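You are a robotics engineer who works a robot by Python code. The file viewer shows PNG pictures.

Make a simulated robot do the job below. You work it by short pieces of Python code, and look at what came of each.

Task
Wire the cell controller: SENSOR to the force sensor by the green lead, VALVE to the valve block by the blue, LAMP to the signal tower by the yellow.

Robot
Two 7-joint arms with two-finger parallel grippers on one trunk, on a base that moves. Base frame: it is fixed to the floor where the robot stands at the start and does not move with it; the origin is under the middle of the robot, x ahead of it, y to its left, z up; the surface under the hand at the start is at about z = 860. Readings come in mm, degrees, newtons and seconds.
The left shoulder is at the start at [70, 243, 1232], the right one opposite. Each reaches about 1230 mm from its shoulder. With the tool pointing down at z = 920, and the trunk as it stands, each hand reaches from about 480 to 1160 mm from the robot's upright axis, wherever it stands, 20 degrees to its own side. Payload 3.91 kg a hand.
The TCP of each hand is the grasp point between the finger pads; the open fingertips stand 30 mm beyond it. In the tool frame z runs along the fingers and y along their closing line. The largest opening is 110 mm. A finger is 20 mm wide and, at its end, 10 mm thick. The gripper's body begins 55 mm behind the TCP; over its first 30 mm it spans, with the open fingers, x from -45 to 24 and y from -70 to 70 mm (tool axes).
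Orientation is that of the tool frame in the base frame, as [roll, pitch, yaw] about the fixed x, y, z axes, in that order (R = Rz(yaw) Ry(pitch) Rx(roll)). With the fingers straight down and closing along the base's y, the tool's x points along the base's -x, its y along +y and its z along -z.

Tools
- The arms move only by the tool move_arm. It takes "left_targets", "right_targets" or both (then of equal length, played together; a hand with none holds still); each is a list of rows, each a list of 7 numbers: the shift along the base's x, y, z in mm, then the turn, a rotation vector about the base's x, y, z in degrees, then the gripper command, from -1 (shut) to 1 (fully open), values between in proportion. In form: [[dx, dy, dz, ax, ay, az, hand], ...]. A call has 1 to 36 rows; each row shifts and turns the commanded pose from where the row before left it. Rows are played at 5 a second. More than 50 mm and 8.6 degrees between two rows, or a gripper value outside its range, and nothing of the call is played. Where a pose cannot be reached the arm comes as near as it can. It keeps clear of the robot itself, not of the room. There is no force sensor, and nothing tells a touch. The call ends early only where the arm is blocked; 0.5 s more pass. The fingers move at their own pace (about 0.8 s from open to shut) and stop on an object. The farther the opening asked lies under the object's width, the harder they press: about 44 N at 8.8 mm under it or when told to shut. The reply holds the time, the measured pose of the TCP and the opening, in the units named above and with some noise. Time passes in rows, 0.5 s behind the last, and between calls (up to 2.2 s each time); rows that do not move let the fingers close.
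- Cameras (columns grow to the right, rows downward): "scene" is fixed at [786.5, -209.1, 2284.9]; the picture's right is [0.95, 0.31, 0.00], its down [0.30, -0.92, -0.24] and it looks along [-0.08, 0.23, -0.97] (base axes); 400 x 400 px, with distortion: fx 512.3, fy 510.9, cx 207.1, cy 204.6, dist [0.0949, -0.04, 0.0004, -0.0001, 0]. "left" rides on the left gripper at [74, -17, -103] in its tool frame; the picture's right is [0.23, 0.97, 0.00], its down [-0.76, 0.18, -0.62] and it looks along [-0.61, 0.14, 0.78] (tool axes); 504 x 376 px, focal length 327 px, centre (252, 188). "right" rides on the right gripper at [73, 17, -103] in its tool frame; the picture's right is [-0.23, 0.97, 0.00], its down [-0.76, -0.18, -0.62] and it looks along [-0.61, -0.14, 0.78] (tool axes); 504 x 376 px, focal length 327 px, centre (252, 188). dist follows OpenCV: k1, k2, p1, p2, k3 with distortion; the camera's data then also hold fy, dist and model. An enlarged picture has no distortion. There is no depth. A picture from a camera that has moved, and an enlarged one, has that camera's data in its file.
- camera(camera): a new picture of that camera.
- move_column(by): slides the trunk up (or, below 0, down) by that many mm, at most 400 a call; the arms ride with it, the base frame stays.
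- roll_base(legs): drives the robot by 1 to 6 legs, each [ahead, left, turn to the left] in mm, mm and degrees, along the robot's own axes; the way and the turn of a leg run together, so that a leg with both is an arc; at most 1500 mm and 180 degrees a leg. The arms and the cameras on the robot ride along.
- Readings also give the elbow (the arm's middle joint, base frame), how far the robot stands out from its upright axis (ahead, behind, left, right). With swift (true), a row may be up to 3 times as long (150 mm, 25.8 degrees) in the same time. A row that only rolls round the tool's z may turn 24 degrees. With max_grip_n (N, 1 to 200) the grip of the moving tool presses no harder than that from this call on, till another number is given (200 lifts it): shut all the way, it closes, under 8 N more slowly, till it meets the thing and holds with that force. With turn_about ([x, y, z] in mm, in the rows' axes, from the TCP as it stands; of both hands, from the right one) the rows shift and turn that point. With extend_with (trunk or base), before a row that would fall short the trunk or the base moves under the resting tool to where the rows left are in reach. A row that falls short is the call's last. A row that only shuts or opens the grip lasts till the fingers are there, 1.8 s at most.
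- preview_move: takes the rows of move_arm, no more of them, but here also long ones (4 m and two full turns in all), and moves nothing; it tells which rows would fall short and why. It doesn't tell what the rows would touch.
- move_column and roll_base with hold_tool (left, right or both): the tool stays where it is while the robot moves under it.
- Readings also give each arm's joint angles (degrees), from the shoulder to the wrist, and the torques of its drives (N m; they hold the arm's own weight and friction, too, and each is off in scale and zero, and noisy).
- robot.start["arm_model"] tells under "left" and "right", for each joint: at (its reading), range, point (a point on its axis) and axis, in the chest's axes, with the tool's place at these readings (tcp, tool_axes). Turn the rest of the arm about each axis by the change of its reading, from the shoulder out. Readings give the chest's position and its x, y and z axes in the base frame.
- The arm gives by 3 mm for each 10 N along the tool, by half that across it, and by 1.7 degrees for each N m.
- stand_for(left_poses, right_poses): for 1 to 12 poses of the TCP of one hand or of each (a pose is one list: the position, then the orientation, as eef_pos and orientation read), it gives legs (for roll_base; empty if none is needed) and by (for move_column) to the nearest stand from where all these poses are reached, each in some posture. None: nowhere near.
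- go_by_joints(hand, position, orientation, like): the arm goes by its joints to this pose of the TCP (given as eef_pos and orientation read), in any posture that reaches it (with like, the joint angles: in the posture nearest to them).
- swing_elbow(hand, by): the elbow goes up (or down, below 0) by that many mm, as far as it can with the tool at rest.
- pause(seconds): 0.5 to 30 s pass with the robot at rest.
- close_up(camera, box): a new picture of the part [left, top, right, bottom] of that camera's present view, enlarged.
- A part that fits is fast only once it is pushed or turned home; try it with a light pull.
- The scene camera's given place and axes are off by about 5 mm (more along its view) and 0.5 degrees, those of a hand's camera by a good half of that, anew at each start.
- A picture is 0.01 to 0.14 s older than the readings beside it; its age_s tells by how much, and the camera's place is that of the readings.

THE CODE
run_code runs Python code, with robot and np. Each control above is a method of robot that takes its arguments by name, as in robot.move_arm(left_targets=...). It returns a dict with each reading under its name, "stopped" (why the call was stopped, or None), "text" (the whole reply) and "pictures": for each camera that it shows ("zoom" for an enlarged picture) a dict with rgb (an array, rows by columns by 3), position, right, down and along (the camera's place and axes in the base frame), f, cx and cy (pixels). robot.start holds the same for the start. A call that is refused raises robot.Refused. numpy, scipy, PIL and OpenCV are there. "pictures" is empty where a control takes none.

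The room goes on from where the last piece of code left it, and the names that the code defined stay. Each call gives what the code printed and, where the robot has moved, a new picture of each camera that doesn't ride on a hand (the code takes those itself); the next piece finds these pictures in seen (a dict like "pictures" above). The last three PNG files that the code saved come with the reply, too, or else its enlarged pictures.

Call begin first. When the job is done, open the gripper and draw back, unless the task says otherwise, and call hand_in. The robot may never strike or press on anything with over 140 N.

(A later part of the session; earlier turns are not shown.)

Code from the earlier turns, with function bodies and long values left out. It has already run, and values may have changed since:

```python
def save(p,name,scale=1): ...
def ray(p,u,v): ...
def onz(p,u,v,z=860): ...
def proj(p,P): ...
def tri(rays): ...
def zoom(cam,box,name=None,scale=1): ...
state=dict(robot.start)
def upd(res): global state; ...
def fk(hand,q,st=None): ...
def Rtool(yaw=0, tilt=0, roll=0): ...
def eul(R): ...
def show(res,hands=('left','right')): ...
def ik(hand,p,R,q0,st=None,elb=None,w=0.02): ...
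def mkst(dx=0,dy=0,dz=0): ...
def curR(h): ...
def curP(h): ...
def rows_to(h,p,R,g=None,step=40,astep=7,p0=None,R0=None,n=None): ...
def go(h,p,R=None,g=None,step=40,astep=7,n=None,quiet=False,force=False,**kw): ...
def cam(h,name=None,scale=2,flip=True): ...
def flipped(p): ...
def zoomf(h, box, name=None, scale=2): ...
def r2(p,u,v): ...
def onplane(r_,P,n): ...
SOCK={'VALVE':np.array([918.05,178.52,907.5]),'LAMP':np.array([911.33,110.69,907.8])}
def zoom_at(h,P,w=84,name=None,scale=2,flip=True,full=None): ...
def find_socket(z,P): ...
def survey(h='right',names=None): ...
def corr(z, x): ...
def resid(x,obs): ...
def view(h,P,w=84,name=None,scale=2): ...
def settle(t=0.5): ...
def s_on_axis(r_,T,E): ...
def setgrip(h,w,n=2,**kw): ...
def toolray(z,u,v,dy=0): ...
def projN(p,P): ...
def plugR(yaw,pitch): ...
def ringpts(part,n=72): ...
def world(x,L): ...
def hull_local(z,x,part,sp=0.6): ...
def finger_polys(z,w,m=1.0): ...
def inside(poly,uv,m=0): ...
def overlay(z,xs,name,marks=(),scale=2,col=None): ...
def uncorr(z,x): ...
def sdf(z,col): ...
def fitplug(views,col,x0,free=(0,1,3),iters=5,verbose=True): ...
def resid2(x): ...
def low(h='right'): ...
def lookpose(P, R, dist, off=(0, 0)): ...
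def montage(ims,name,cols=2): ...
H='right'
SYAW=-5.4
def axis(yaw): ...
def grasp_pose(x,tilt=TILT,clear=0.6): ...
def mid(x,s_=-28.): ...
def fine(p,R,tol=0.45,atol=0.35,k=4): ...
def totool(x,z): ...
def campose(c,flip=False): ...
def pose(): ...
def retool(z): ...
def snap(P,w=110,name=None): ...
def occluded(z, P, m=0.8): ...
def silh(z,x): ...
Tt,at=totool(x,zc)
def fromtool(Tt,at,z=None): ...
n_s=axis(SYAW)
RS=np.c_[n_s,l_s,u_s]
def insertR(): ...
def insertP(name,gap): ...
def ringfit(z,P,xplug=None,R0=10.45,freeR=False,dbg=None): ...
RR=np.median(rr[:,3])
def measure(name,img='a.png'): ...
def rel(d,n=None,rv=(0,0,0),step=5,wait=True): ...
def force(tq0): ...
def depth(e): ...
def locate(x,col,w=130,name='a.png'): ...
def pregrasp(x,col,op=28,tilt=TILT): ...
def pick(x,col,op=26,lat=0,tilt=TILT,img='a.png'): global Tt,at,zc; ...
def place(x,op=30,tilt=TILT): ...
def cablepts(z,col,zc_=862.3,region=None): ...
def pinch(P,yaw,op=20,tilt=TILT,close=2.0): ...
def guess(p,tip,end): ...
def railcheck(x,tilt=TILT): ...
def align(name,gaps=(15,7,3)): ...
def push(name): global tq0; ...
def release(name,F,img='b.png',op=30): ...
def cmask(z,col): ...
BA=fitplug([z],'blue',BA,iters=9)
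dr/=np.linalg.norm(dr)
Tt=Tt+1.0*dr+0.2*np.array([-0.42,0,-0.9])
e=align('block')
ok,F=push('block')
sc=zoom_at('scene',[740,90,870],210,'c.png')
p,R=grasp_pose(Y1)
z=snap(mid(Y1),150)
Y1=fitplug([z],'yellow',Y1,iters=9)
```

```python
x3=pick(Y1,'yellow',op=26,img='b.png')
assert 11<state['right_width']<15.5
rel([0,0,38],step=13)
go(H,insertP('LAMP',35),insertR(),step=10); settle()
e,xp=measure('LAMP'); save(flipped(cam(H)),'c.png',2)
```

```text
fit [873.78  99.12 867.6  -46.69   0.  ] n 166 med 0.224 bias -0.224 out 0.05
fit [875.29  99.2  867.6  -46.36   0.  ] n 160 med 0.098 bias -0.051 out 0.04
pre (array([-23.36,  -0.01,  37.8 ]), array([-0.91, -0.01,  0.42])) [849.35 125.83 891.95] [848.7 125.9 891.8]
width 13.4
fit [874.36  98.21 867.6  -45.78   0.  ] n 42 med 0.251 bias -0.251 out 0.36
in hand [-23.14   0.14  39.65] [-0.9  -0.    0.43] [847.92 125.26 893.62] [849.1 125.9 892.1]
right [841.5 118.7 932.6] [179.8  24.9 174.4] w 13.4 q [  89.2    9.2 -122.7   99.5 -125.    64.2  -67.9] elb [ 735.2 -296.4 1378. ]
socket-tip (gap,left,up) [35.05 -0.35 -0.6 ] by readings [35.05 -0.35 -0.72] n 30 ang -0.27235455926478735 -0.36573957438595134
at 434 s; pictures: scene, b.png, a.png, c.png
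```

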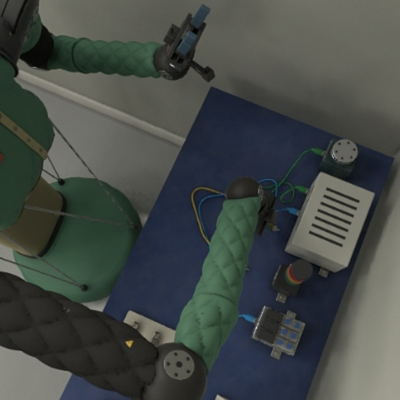

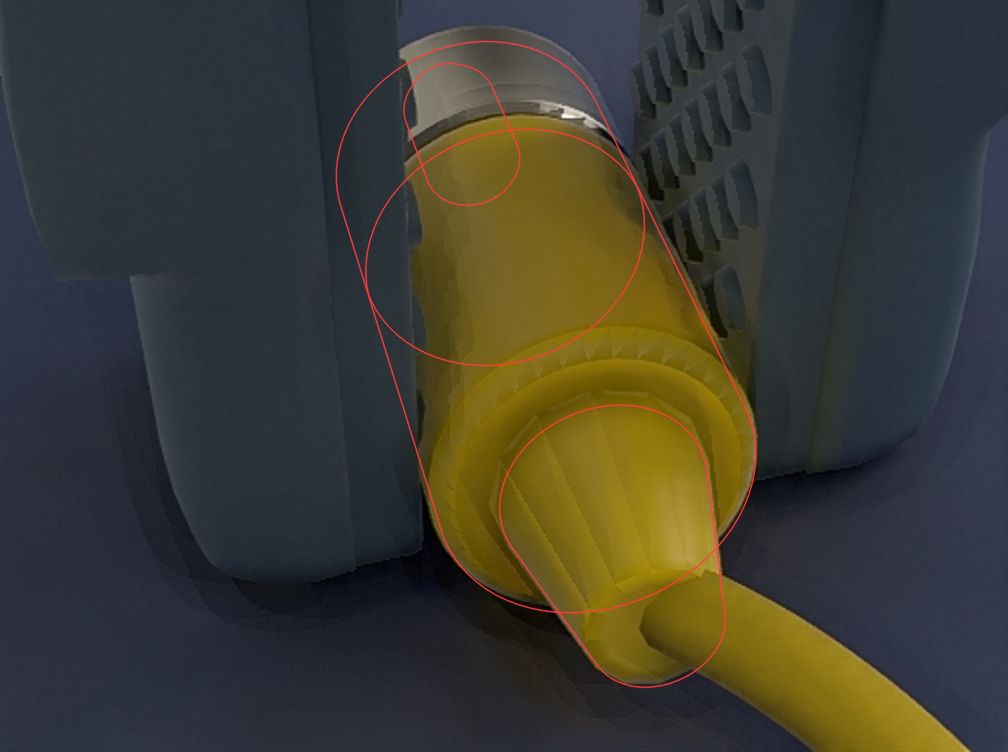

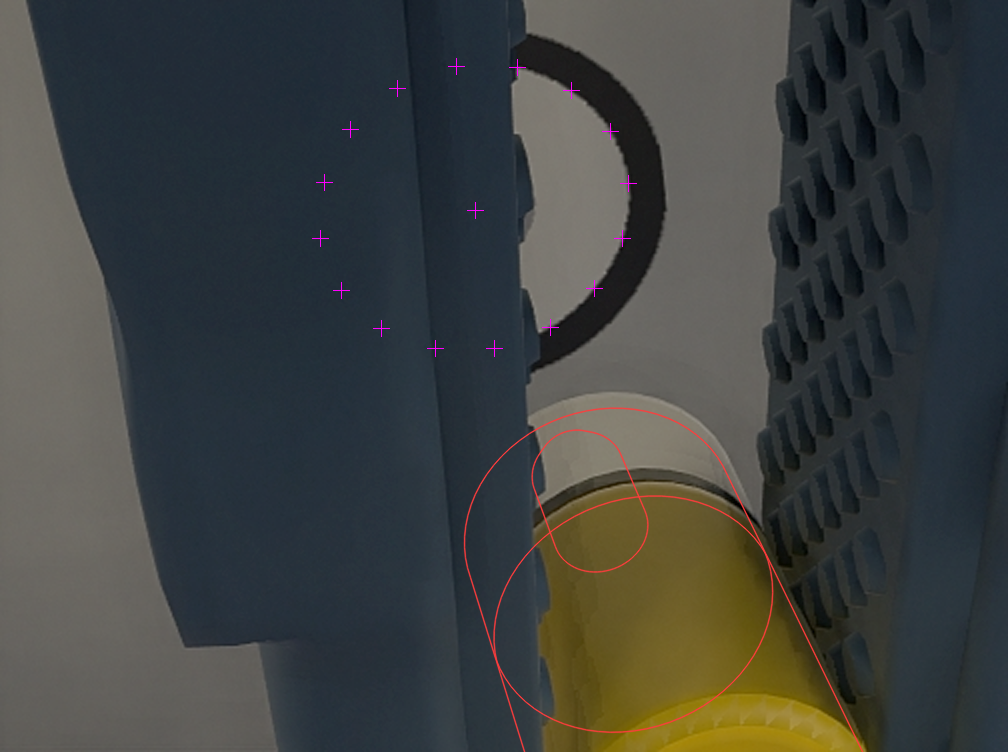

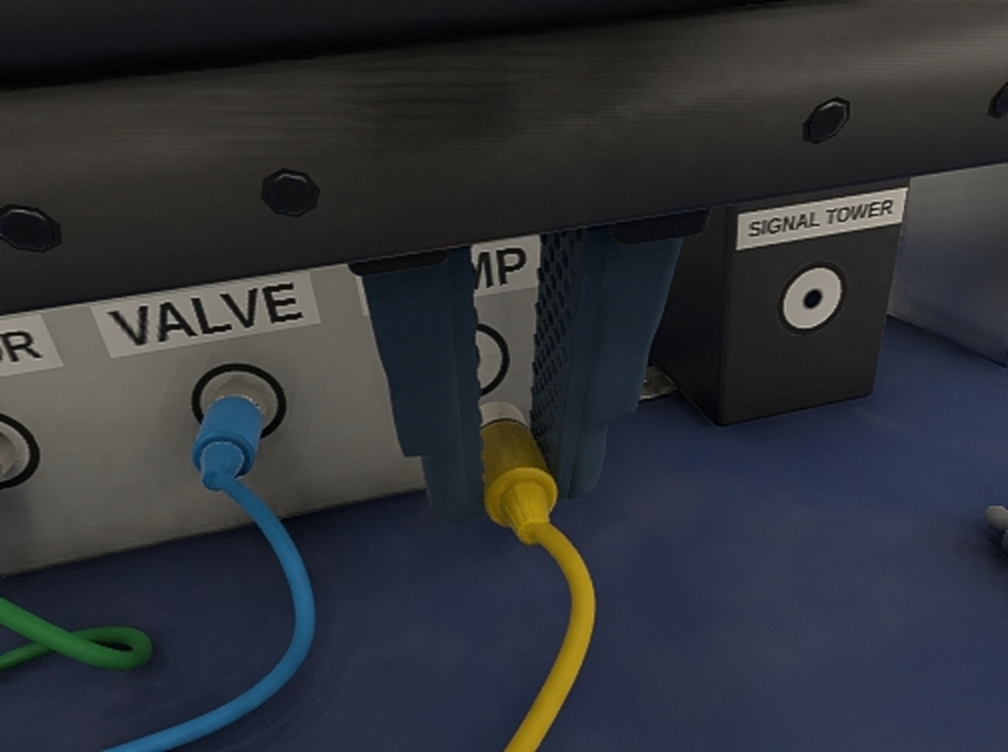

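```python
Tt=np.array([-23.3,0.32,37.95]); at=np.array([-np.cos(np.radians(25.1)),0,np.sin(np.radians(25.1))])
z=snap(mid(fromtool(Tt,at)),110); overlay(z,[fromtool(Tt,at,z)],'b.png');
e,xp=measure('LAMP')
```

```text
socket-tip (gap,left,up) [35.55 -0.67 -2.17] by readings [35.55 -0.7  -2.24] n 31 ang -0.2825182800415238 -0.2581612354483488
at 434 s; pictures: b.png, a.png
```

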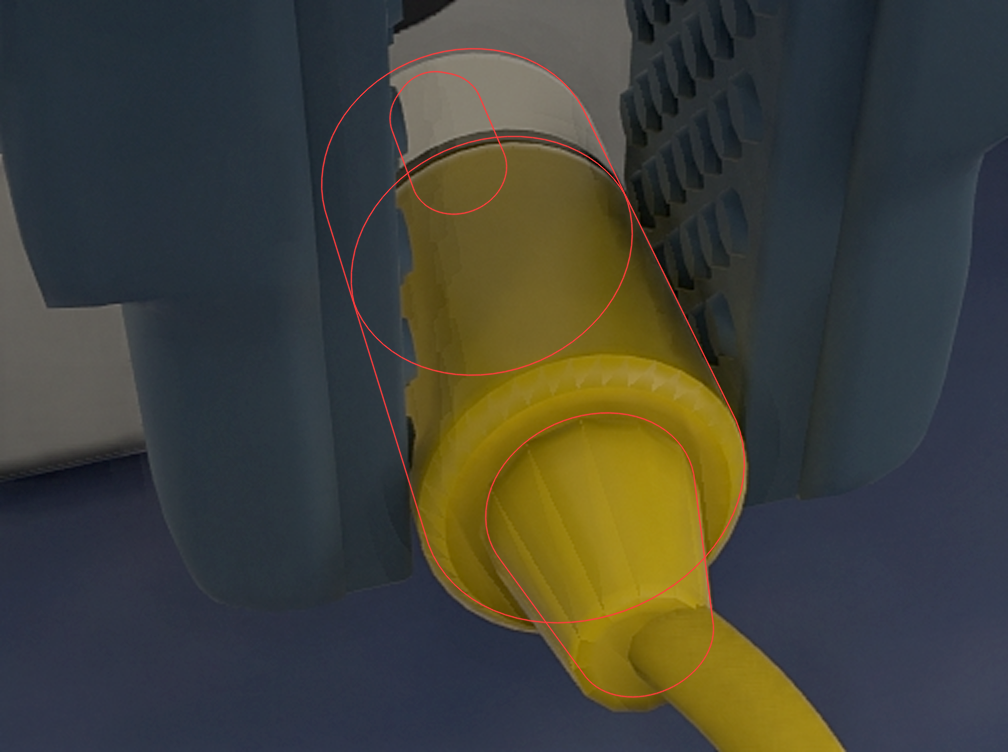

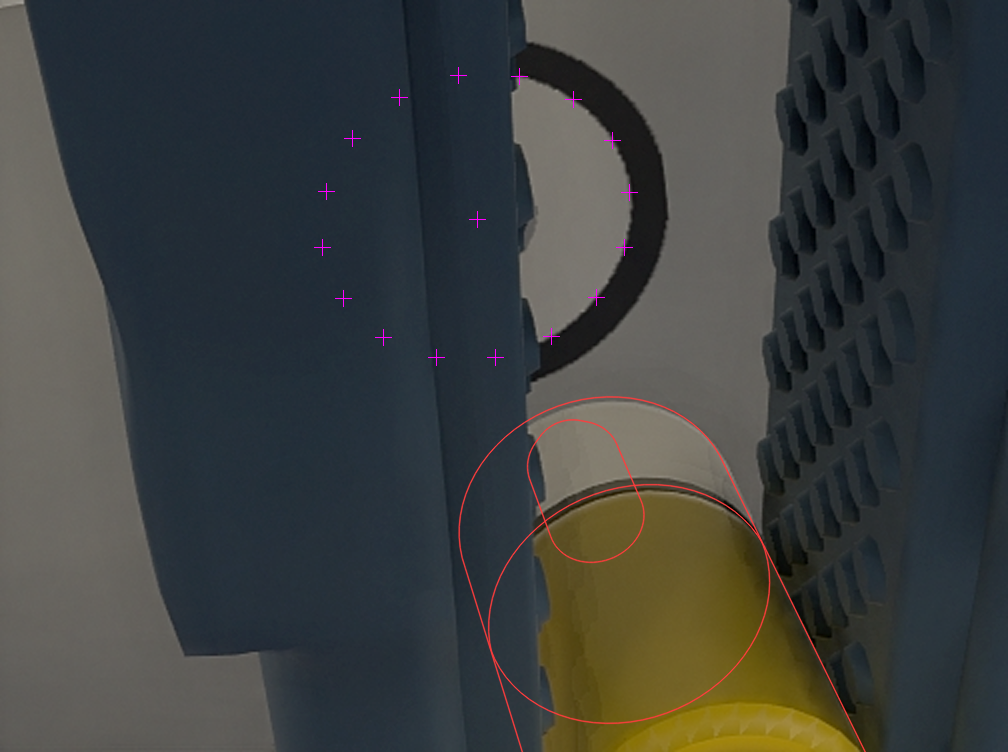

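```python
Tt=Tt-0.15*np.array([-0.42,0,-0.9]); at=np.array([-np.cos(np.radians(24.3)),0,np.sin(np.radians(24.3))])
e=align('LAMP')
assert abs(e[1])<0.9 and abs(e[2]-0.3)<1.2
ok,F=push('LAMP'); print(ok)
zoom_at('scene',SOCK['LAMP']-[10,0,0],66,'c.png');
```

```text
socket-tip (gap,left,up) [35.55 -0.67 -2.02] by readings [35.55 -0.7  -2.09] n 31 ang -0.284533675840291 0.5418362259667827
socket-tip (gap,left,up) [15.19 -0.17 -0.61] by readings [15.19 -1.18 -2.12] n 33 ang -0.20355282187149015 0.5889231276871456
socket-tip (gap,left,up) [5.58 0.14 0.81] by readings [ 5.58 -0.54 -0.24] n 32 ang -0.21641323341387508 0.5279066959319392
socket-tip (gap,left,up) [ 2.71 -0.29  0.78] by readings [ 2.71 -0.77  0.44] n 33 ang -0.25839388538837316 0.5307843735736923
socket-tip (gap,left,up) [ 2.35 -0.78 -0.56] by readings [ 2.35 -1.83 -0.37] n 23 ang -0.2980488708899358 0.5060305037265653
   cmd 2 F [-0.23 -0.33  0.18] depth -0.32
socket-tip (gap,left,up) [ 0.13 -0.54 -0.09] by readings [ 0.13 -0.88 -0.24] n 22 ang -0.2920349188044229 0.5260209600859422
   cmd 4 F [ 0.67  0.28 -1.55] depth 0.91
socket-tip (gap,left,up) [-1.66  0.06  0.68] by readings [-1.66 -0.27  1.13] n 21 ang -0.2827269195372155 0.288644936332252
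   cmd 6 F [2.15 1.93 0.92] depth 1.06
socket-tip (gap,left,up) [-3.45  0.13  0.93] by readings [-3.45 -0.15  2.77] n 21 ang -0.3284715086558334 0.2254268563402958
   cmd 8 F [3.94 2.22 1.16] depth 2.33
socket-tip (gap,left,up) [-4.67  0.15  0.89] by readings [-4.67  0.1  -0.16] n 19 ang -0.36353031999486696 0.1624194109552919
   cmd 10 F [6.94 2.5  1.52] depth 3.62
socket-tip (gap,left,up) [-5.44  0.17  0.88] by readings [-5.44 -0.23  0.94] n 19 ang -0.3407351277044759 0.012884388167921403
   cmd 12 F [8.65 2.2  1.13] depth 4.41
socket-tip (gap,left,up) [-7.79  0.42  1.57] by readings [-7.79  0.   -0.39] n 19 ang -0.4052115097623261 -0.14084280661349446
   cmd 14 F [13.41  3.46  0.25] depth 5.29
socket-tip (gap,left,up) [-10.6    0.37   1.3 ] by readings [-10.6    0.21  -0.3 ] n 17 ang -0.28670327766915715 0.11492109458994158
   cmd 16 F [9.08 1.82 1.65] depth 8.68
socket-tip (gap,left,up) [-12.55   0.62   2.09] by readings [-12.55   0.75   0.27] n 17 ang -0.25804859867718655 -0.011948405587092151
   cmd 18 F [12.15  2.86  1.61] depth 8.96
socket-tip (gap,left,up) [-10.56   0.26   1.01] by readings [-10.56   0.83   0.95] n 17 ang -0.24711616397521574 -0.22158879904878692
   cmd 20 F [16.67  3.17  0.79] depth 9.26
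socket-tip (gap,left,up) [-9.62  0.09  0.56] by readings [-9.62 -0.48  0.64] n 17 ang -0.20851845874021802 -0.5525459365817817
   cmd 22 F [22.03  5.05  1.22] depth 9.28
True
at 449 s; pictures: scene, a.png, c.png
```

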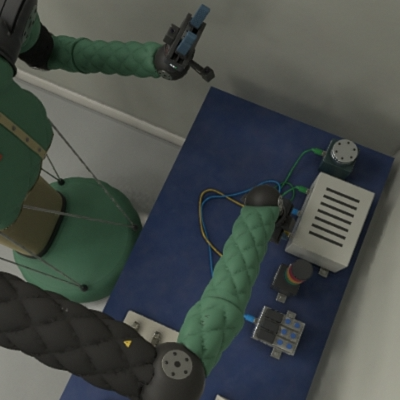

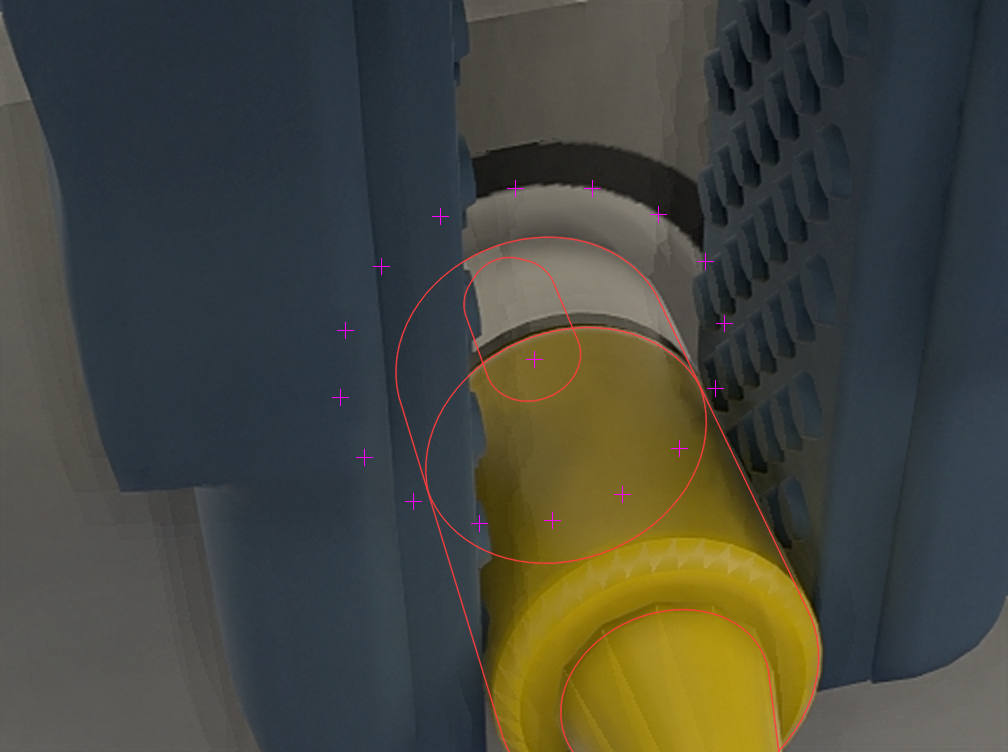

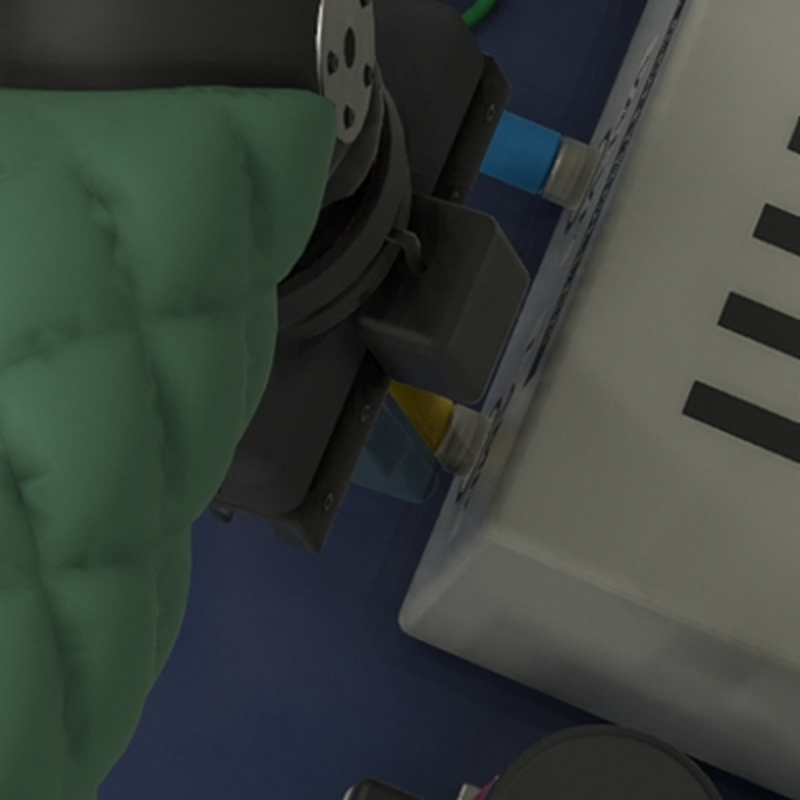

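```python
release('LAMP',F,img='b.png')
go(H,[790,60,1010],Rtool(-5,20),quiet=True)
go(H,[740,-220,1060],Rtool(-5,10),quiet=True)
sc=zoom_at('scene',[740,90,870],210,'c.png');
```

```text
socket-tip (gap,left,up) [-10.45   0.25   0.91] by readings [-10.45  -1.05   0.81] n 17 ang -0.271260968487149 0.22549383290770852
   eased F [2.97 1.93 4.03] depth 9.37
socket-tip (gap,left,up) [-9.55  0.15  0.41] by readings [-9.55 -0.95 -0.04] n 17 ang -0.4273330379121649 0.42504220227340916
   pull F [-4.74  0.9   4.55] depth 9.52
socket-tip (gap,left,up) [-10.17   0.22   0.74] by readings [-10.17  -0.74  -0.04] n 17 ang -0.34991053410441264 0.2458443977128125
   back F [1.2  2.92 4.34] depth 9.45
at 460 s; pictures: scene, b.png, c.png
```

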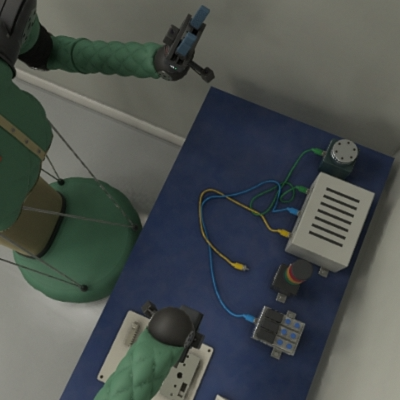

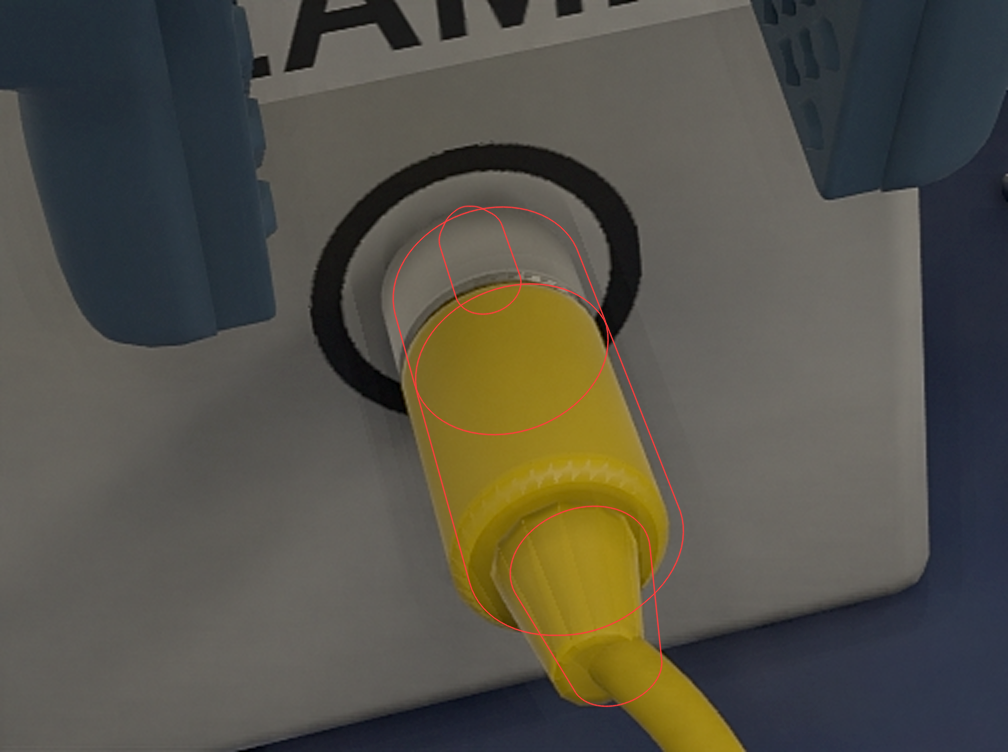

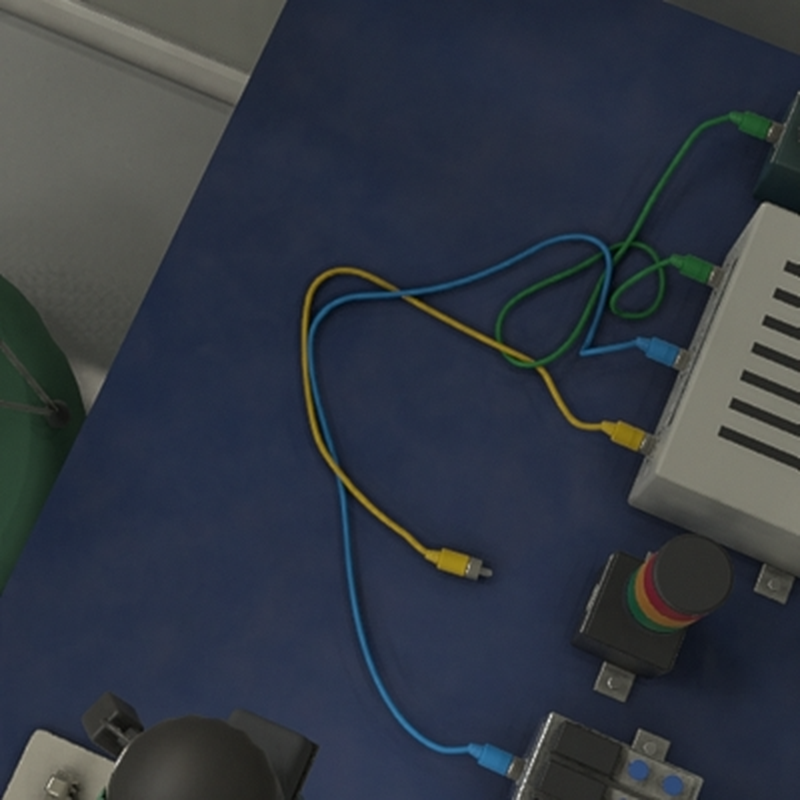

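```python
Y2=guess(sc,(492,573),(427,555)); Y2[:2]+=[-6,2]; print(Y2)
setgrip(H,44); go(H,[770,-40,1010],Rtool(0,22),quiet=True)
p,R=grasp_pose(Y2); go(H,p+[0,0,60]-20*axis(Y2[3]),R); settle()
z=snap(mid(Y2),150); Y2=fitplug([z],'yellow',Y2,iters=9); overlay(z,[Y2],'a.png'); print(railcheck(Y2))
x3=pick(Y2,'yellow',op=26,img='b.png')
assert 11<state['right_width']<15.5
rel([0,0,38],step=13)
z=snap(mid(fromtool(Tt,at)),110); overlay(z,[fromtool(Tt,at,z)],'c.png');
```

```text
[836.12  -7.52 867.6    2.71   0.  ]
right [778.6  -9.2 950.8] [ 179.9   25.2 -177. ] w 43.8 q [  88.6   25.8 -122.5  116.8 -135.9   65.7  -74.2] elb [ 699.5 -450.4 1374.3]
fit [834.2   -4.96 867.6    0.71   0.  ] n 169 med 0.201 bias -0.201 out 0.03
85.71094168726039
fit [831.59  -5.11 867.6    1.     0.  ] n 166 med 0.074 bias -0.059 out 0.0
fit [835.69  -5.89 867.6    1.18   0.  ] n 160 med 0.174 bias -0.033 out 0.12
pre (array([-24.42,  -0.92,  41.54]), array([-0.9 ,  0.  ,  0.43])) [795.82  -5.71 894.68] [794.6  -5.7 892.1]
width 13.3
fit [834.89  -4.43 867.6    1.1    0.  ] n 35 med 0.099 bias -0.024 out 0.0
in hand [-24.18   0.21  40.18] [-0.9   0.    0.43] [795.87  -5.38 893.59] [795.1  -5.2 893.5]
at 472 s; pictures: scene, a.png, b.png, c.png
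```

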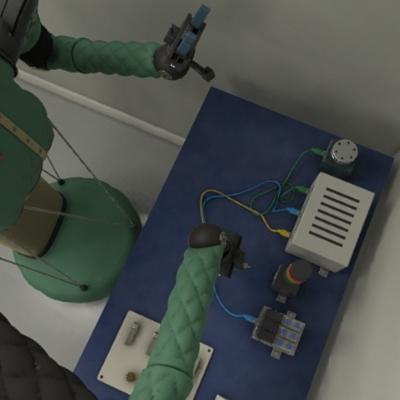

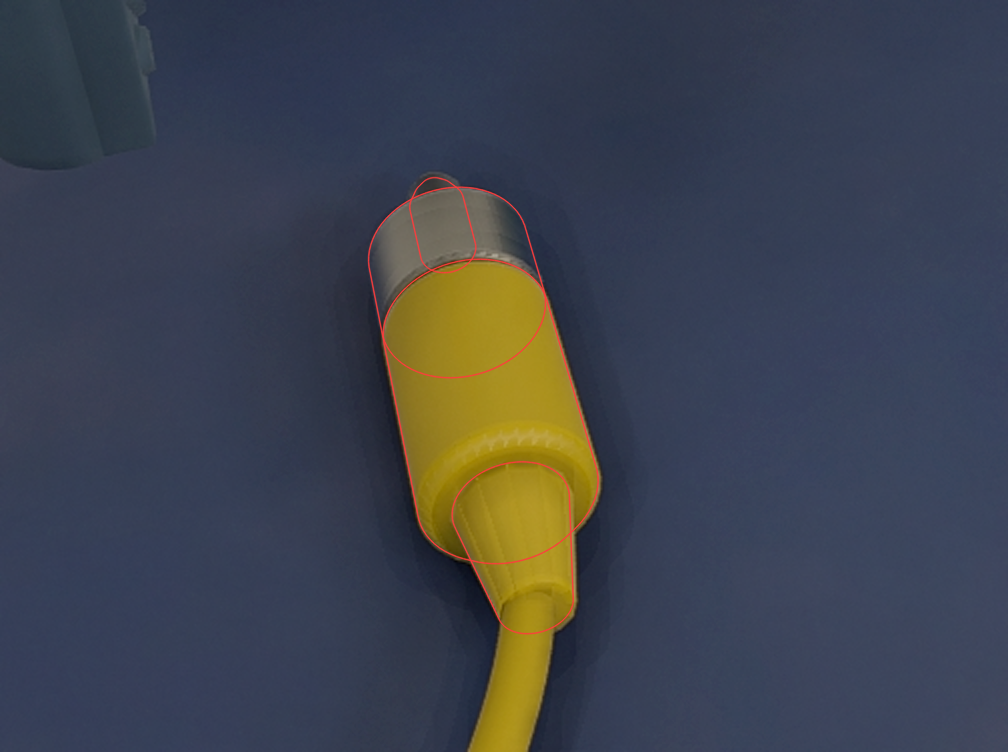

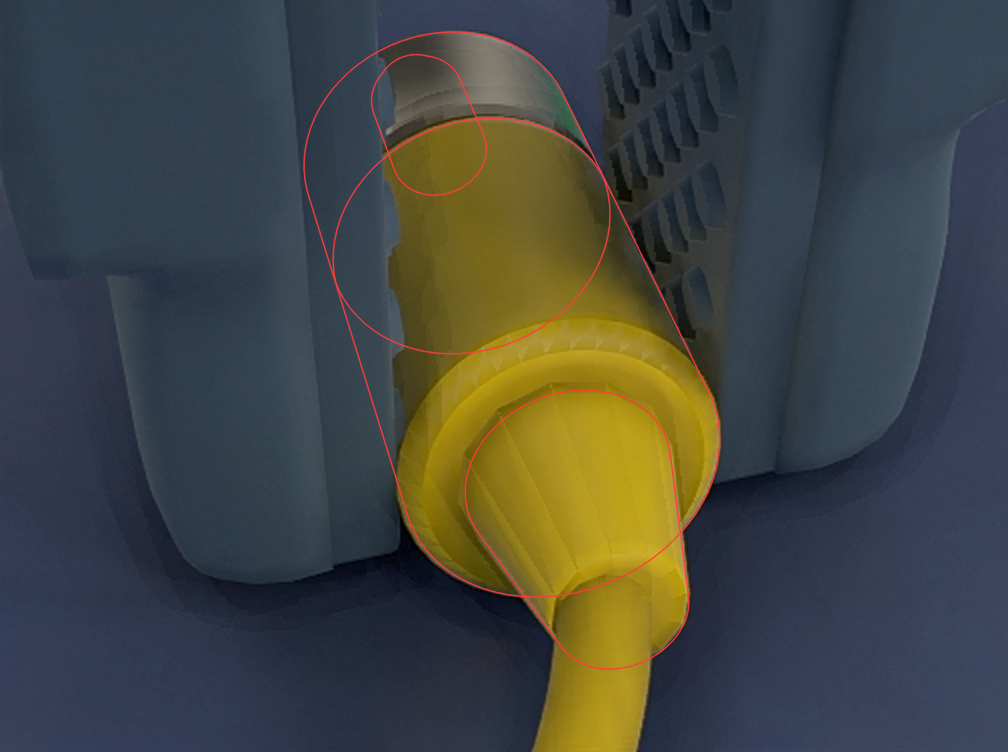

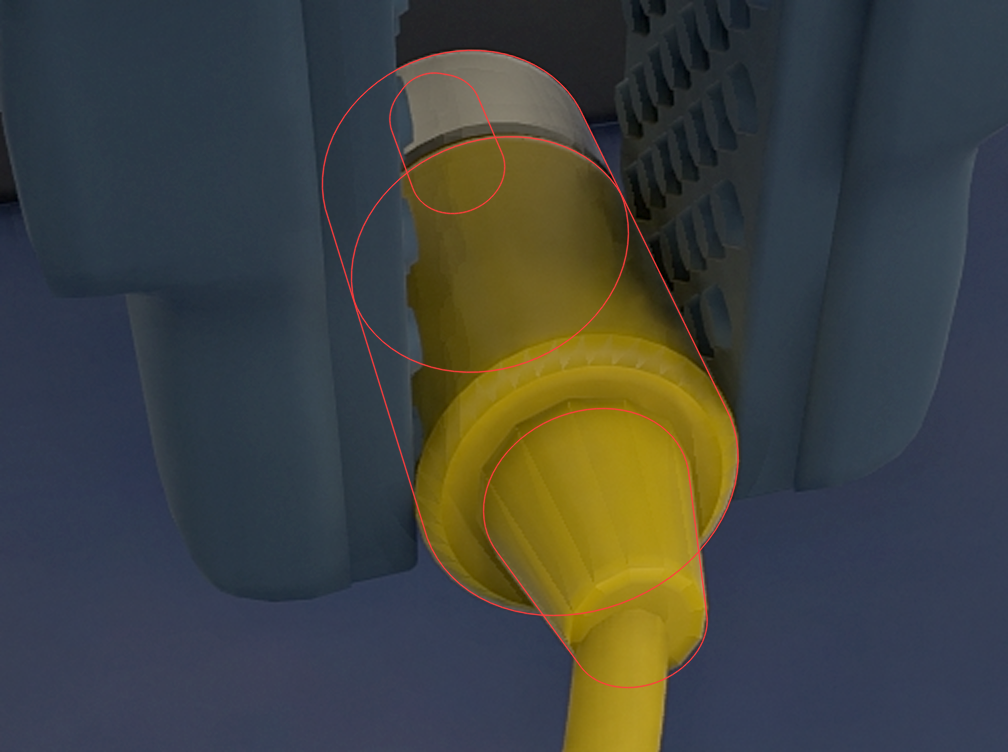

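```python
go(H,insertP('tower',35),insertR(),step=10); settle()
e=align('tower')
zoom_at('scene',SOCK['tower']+[-10,0,80],80,'b.png'); zoom_at('scene',[740,90,870],210,'c.png');
```

```text
right [830.    2.7 930.9] [-179.7   25.2  174.6] w 13.3 q [  85.9   23.1 -120.   108.4 -132.8   67.   -72. ] elb [ 709.1 -422.5 1354.1]
socket-tip (gap,left,up) [36.05 -1.07  0.57] by readings [36.05 -0.13  0.13] n 31 ang -0.26416905155972437 -0.21642307646555095
socket-tip (gap,left,up) [14.29  0.04  0.75] by readings [14.29 -1.33  0.42] n 33 ang -0.26293006590895907 -0.17013585764908537
socket-tip (gap,left,up) [6.69 0.58 0.62] by readings [6.69 0.89 1.04] n 30 ang -0.21948984350541334 -0.07267305632107252
socket-tip (gap,left,up) [ 3.32 -0.13  0.26] by readings [ 3.32 -1.05  0.08] n 32 ang -0.257532630526498 -0.041759144805577596
at 478 s; pictures: scene, a.png, b.png, c.png
```

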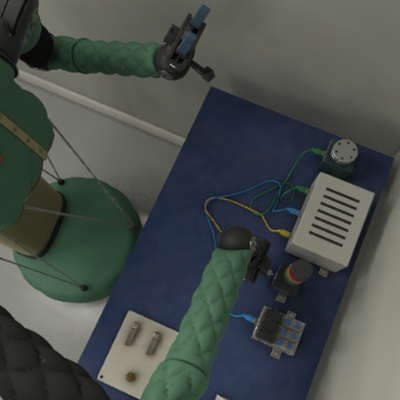

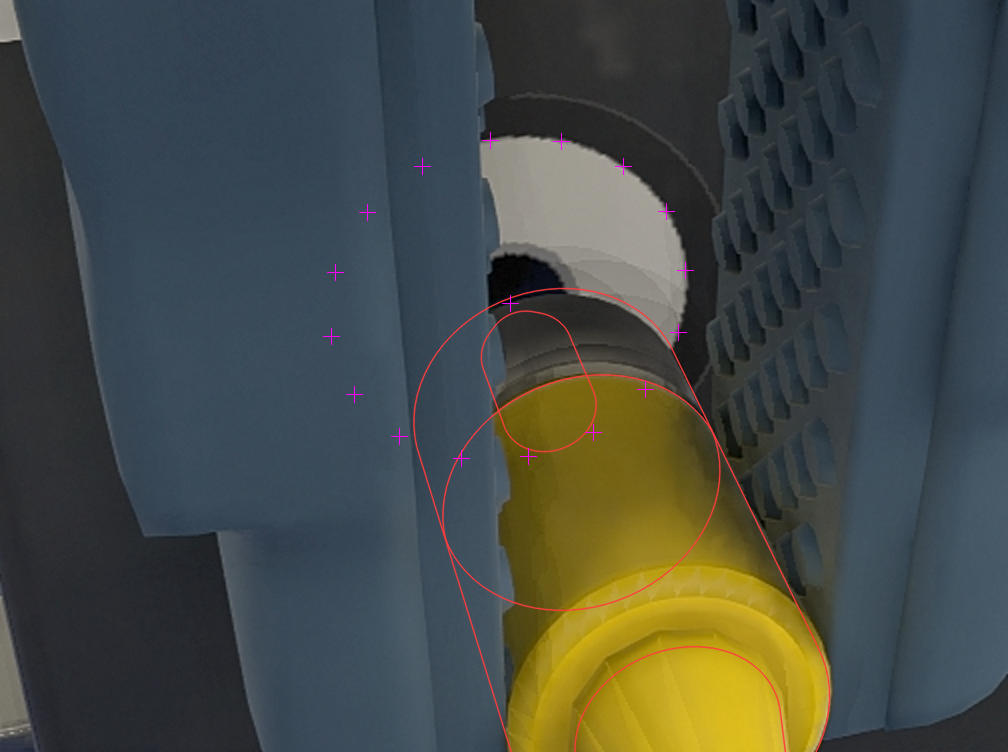

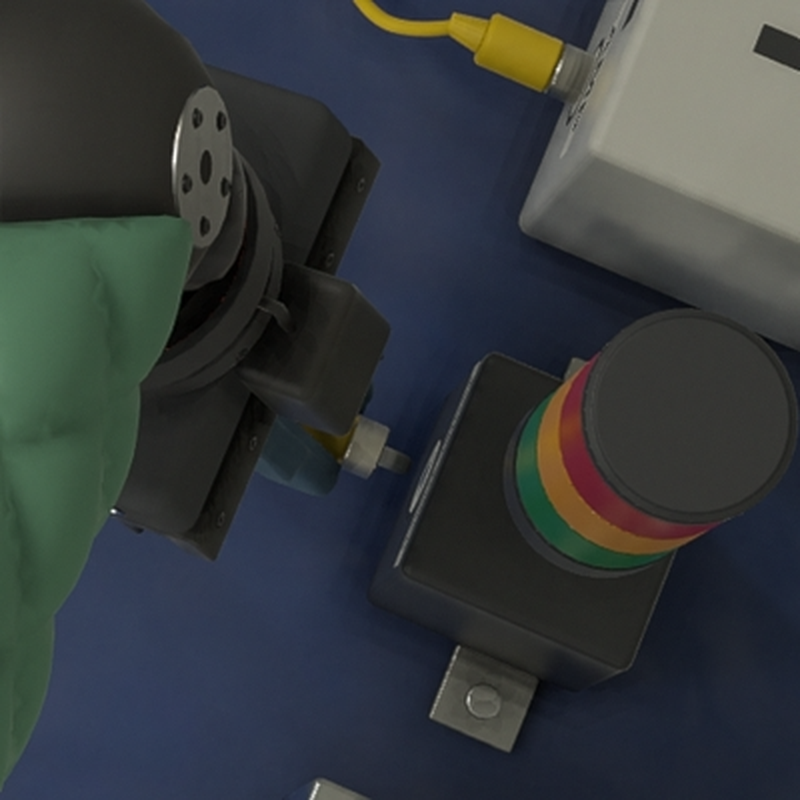

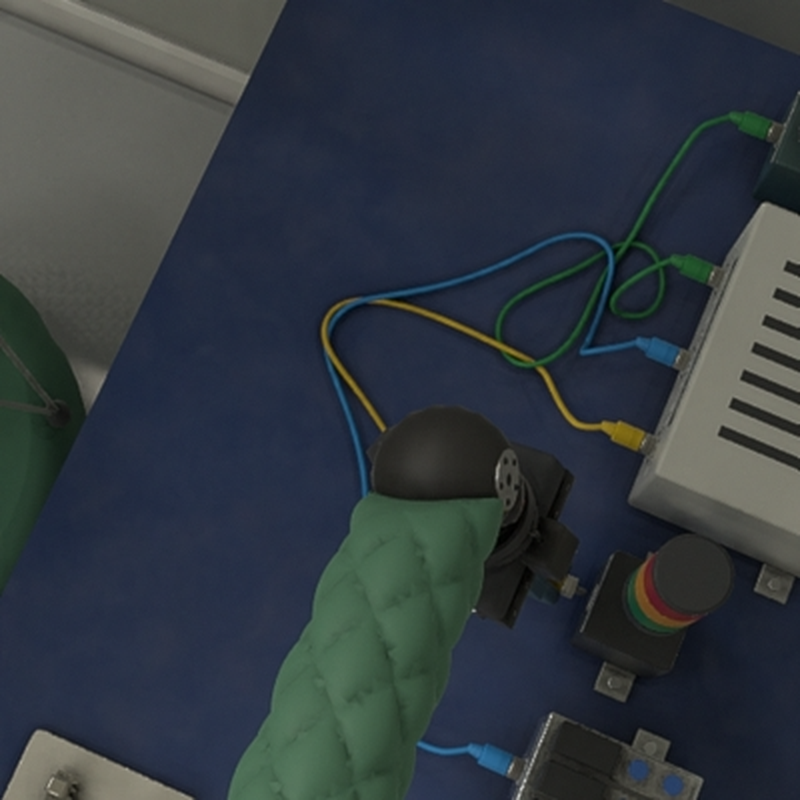

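```python
ok,F=push('tower'); print(ok)
zoom_at('scene',SOCK['tower']-[10,0,0],66,'c.png');
```

```text
socket-tip (gap,left,up) [ 1.4  -0.67  0.65] by readings [ 1.4  -1.15  1.09] n 22 ang -0.12732099298710242 -0.0056359689364707
   cmd 2 F [ 0.57 -0.61 -0.6 ] depth -1.93
socket-tip (gap,left,up) [-0.05  0.12 -0.5 ] by readings [-0.05  0.76 -0.46] n 23 ang -0.3777274264370378 0.07501099986705945
   cmd 4 F [ 0.25  1.4  -2.18] depth 1.95
socket-tip (gap,left,up) [-0.9   0.19 -0.37] by readings [-0.9  -0.77 -0.24] n 22 ang -0.2586136114502775 -0.11502792619719931
   cmd 6 F [ 2.04  1.36 -2.07] depth 2.54
socket-tip (gap,left,up) [-3.94  0.43  0.28] by readings [-3.94 -0.12 -0.84] n 20 ang -0.3414257619278782 -0.09526282917442357
   cmd 8 F [ 4.5   2.74 -2.39] depth 4.2
socket-tip (gap,left,up) [-4.21  0.31 -0.26] by readings [-4.21 -0.7  -0.81] n 19 ang -0.13525506039756152 -0.2908328664441657
   cmd 10 F [ 6.96  1.98 -2.41] depth 5.61
socket-tip (gap,left,up) [-5.8   0.41  0.03] by readings [-5.8  -0.07 -0.3 ] n 19 ang -0.20452435294975402 -0.254393639602006
   cmd 12 F [ 9.13  2.44 -3.22] depth 6.59
socket-tip (gap,left,up) [-7.94  0.38 -0.02] by readings [-7.94  0.18  0.67] n 18 ang -0.22975950349342966 -0.36565629402979344
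   cmd 14 F [ 9.13  2.47 -3.54] depth 8.83
socket-tip (gap,left,up) [-7.66  0.06 -1.04] by readings [-7.66  0.34  0.35] n 17 ang -0.27030219257955235 -0.5492665342766477
   cmd 16 F [ 9.73  2.05 -1.37] depth 10.71
socket-tip (gap,left,up) [-11.36   0.67   0.82] by readings [-11.36   0.39  -0.29] n 17 ang -0.30271811130668436 -0.6687304310721118
   cmd 18 F [15.27  3.7  -3.31] depth 10.45
socket-tip (gap,left,up) [-9.25  0.28 -0.3 ] by readings [-9.25 -0.43  0.69] n 17 ang -0.22467042494525913 -0.9139794025406893
   cmd 20 F [18.92  3.5  -2.16] depth 10.75
True
at 489 s; pictures: scene, a.png, c.png
```

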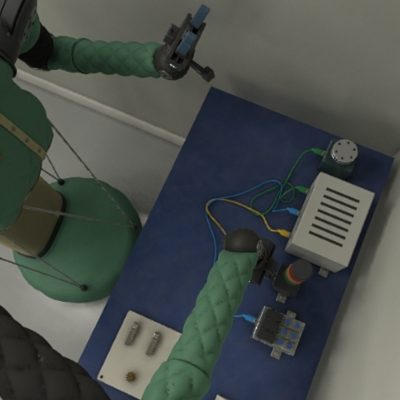

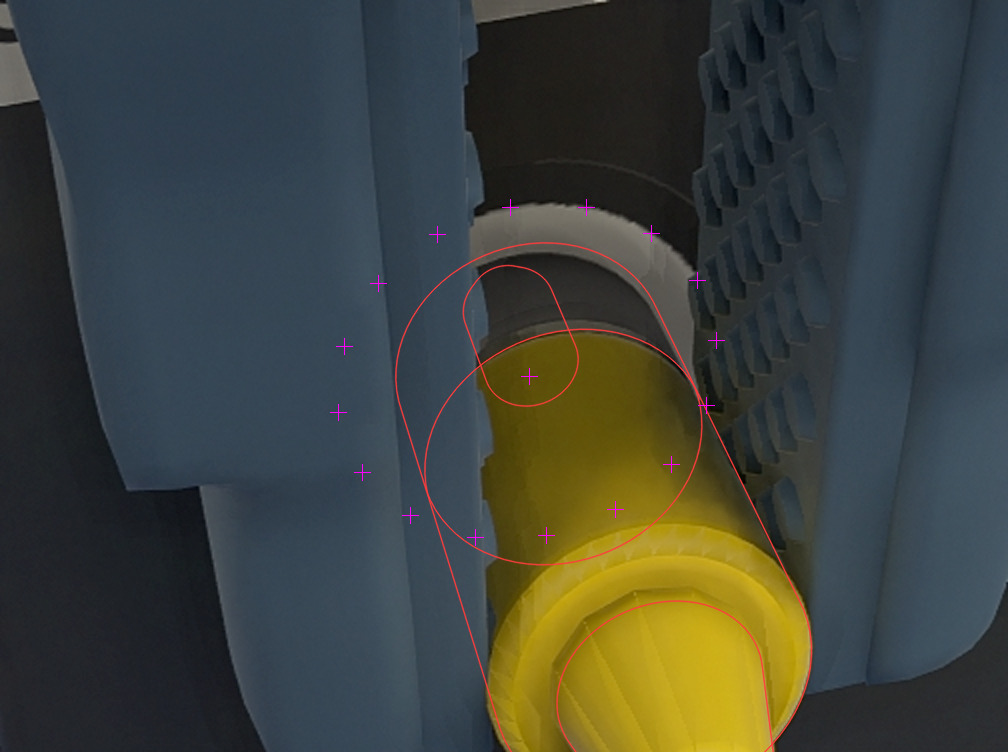

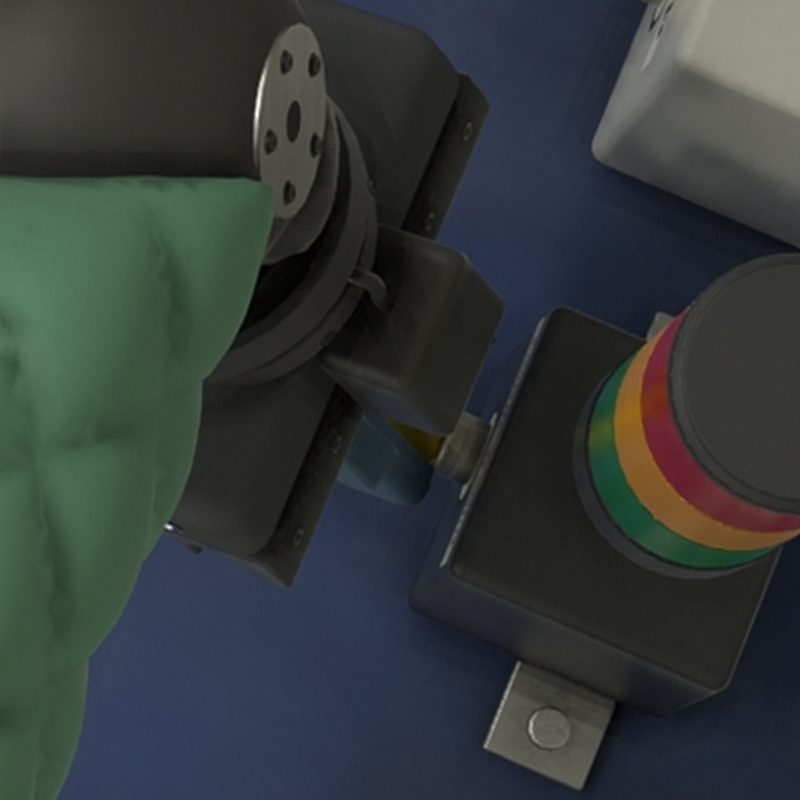

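```python
release('tower',F,img='a.png')
go(H,[810,0,1020],Rtool(-5.4,10),quiet=True)
setgrip(H,110)
ims=[]
for n in ['block','tower','LAMP','VALVE','SENSOR','force']:
    p=SOCK[n]-75*n_s; p[2]=1020
    go(H,p,Rtool(-5.4,0),quiet=True); settle()
    xs=np.r_[SOCK[n]+8.7*n_s,SYAW,0]; z=snap(mid(xs,-20),100); ims.append(np.asarray(z['rgb']))
    col={'block':'blue','VALVE':'blue','tower':'yellow','LAMP':'yellow'}.get(n,'green')
    r_=ringfit(z,SOCK[n],xs,RR); C=r_[0]; x0_=np.r_[C+8.7*n_s,SYAW,0]
    x=fitplug([z],col,x0_,free=(0,1,3),verbose=False); print(n,'pin depth, left, up',(x[:3]-C)@RS,'yaw',round(x[3]-SYAW,1))
montage(ims,'b.png')
```

```text
socket-tip (gap,left,up) [-9.67  0.36 -0.19] by readings [-9.67  0.76 -0.1 ] n 17 ang -0.25985634574930394 -0.003950296641022049
   eased F [ 0.88  1.3  -0.72] depth 10.93
socket-tip (gap,left,up) [-10.05   0.44   0.01] by readings [-10.05   0.18   0.11] n 17 ang -0.3761078647824263 0.28267515165379764
   pull F [-5.43  1.89 -1.04] depth 10.89
socket-tip (gap,left,up) [-8.66  0.2  -0.72] by readings [-8.66 -1.04 -1.  ] n 17 ang -0.3290637098791356 0.015698615594535635
   back F [ 1.14  2.38 -3.15] depth 11.04
block pin depth, left, up [ 8.66 -0.2   0.  ] yaw -0.5
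tower pin depth, left, up [ 9.45 -0.05  0.  ] yaw -0.1
LAMP pin depth, left, up [9.15 0.06 0.  ] yaw -0.1
VALVE pin depth, left, up [ 8.93 -0.19  0.  ] yaw -0.1
SENSOR pin depth, left, up [ 9.18 -0.11  0.  ] yaw 0.0
force pin depth, left, up [8.8  0.11 0.  ] yaw 0.5
at 509 s; pictures: scene, a.png, b.png
```

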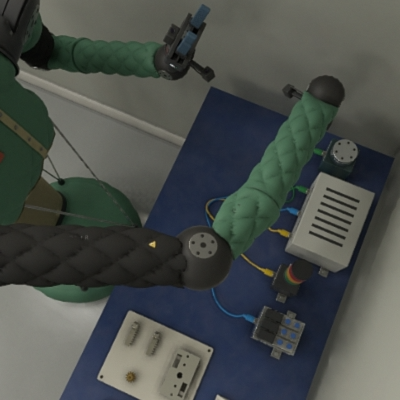

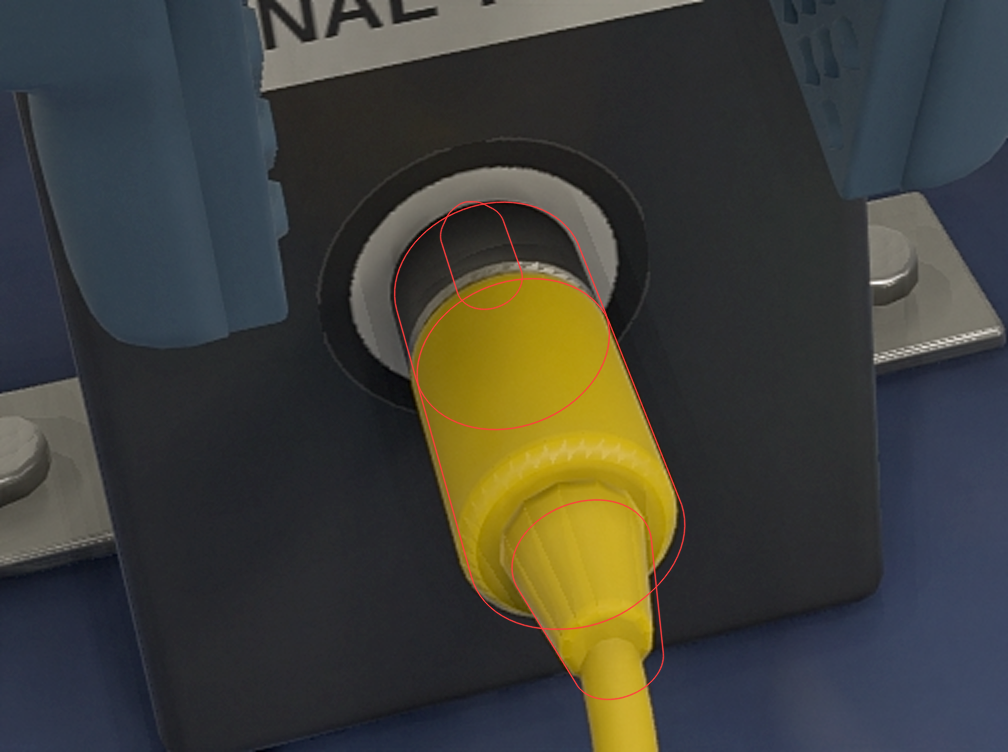

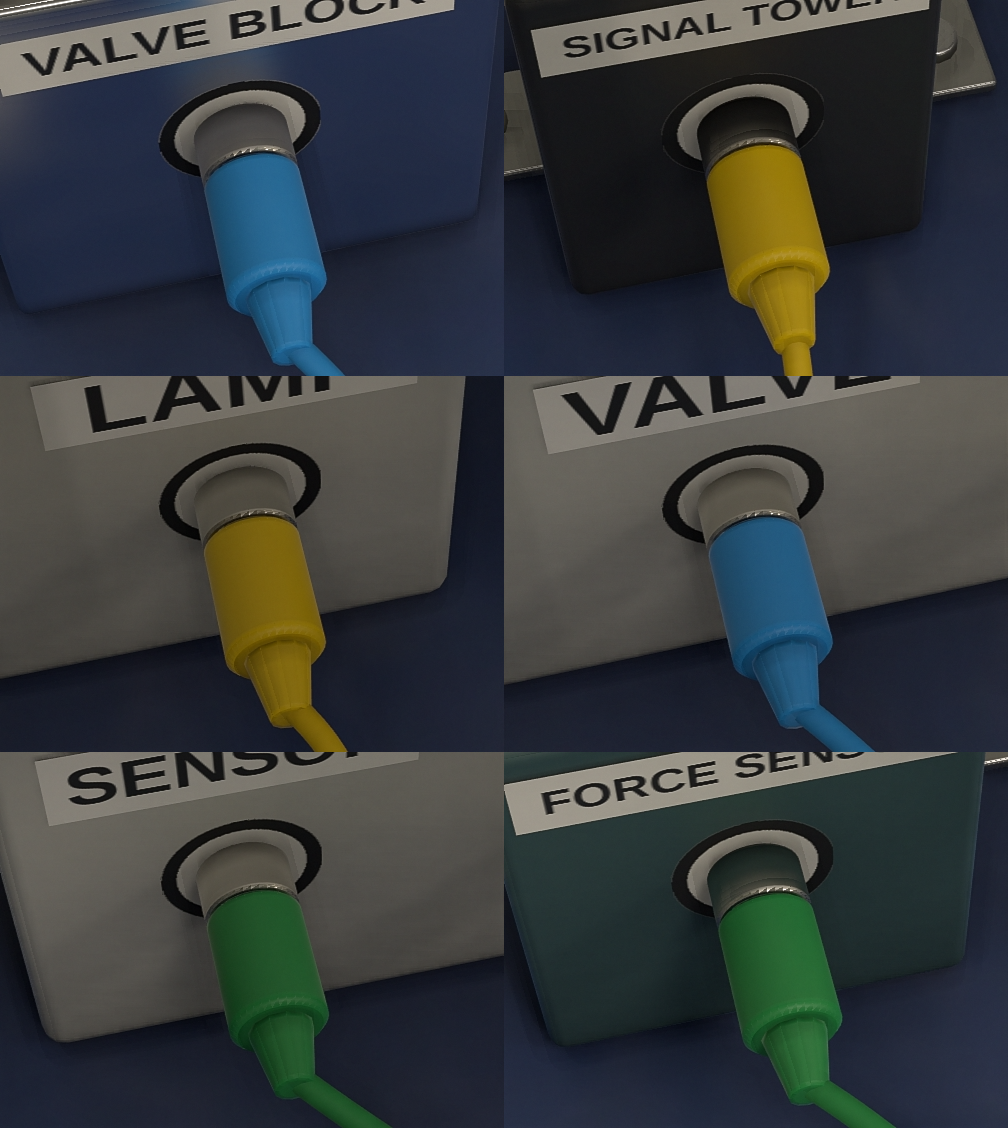

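```python
go(H,[800,200,1080],Rtool(-5,0),quiet=True)
go(H,[640,-230,1200],Rtool(0,0))
print(setgrip('left',110,n=1)); res=settle(8); show(res); print(res['stands out'])
zoom_at('scene',[800,100,870],220,'a.png'); zoom_at('scene',[900,250,900],100,'b.png'); zoom_at('scene',[890,-30,900],110,'c.png');
```

```text
right [ 638.4 -229.8 1198.2] [179.9  -0.4 180. ] w 109.8 q [ 107.7   60.6 -112.2  139.1  -89.2   79.2 -103. ] elb [ 486.  -698.3 1484.5]
109.7
left [ 560.8  373.  1331.8] [ 0.3 20.  -5.1] w 109.7 q [-20.8  17.5  14.  142.   25.5  38.1  -1.6] elb [ 49.9 413.6 915. ]
right [ 638.7 -229.6 1198.1] [179.9  -0.4 180. ] w 109.8 q [ 107.7   60.7 -112.2  139.2  -89.3   79.2 -103.1] elb [ 486.  -698.3 1484.5]
[564.0, 270.0, 494.0, 785.0]
at 523 s; pictures: scene, a.png, b.png, c.png
```

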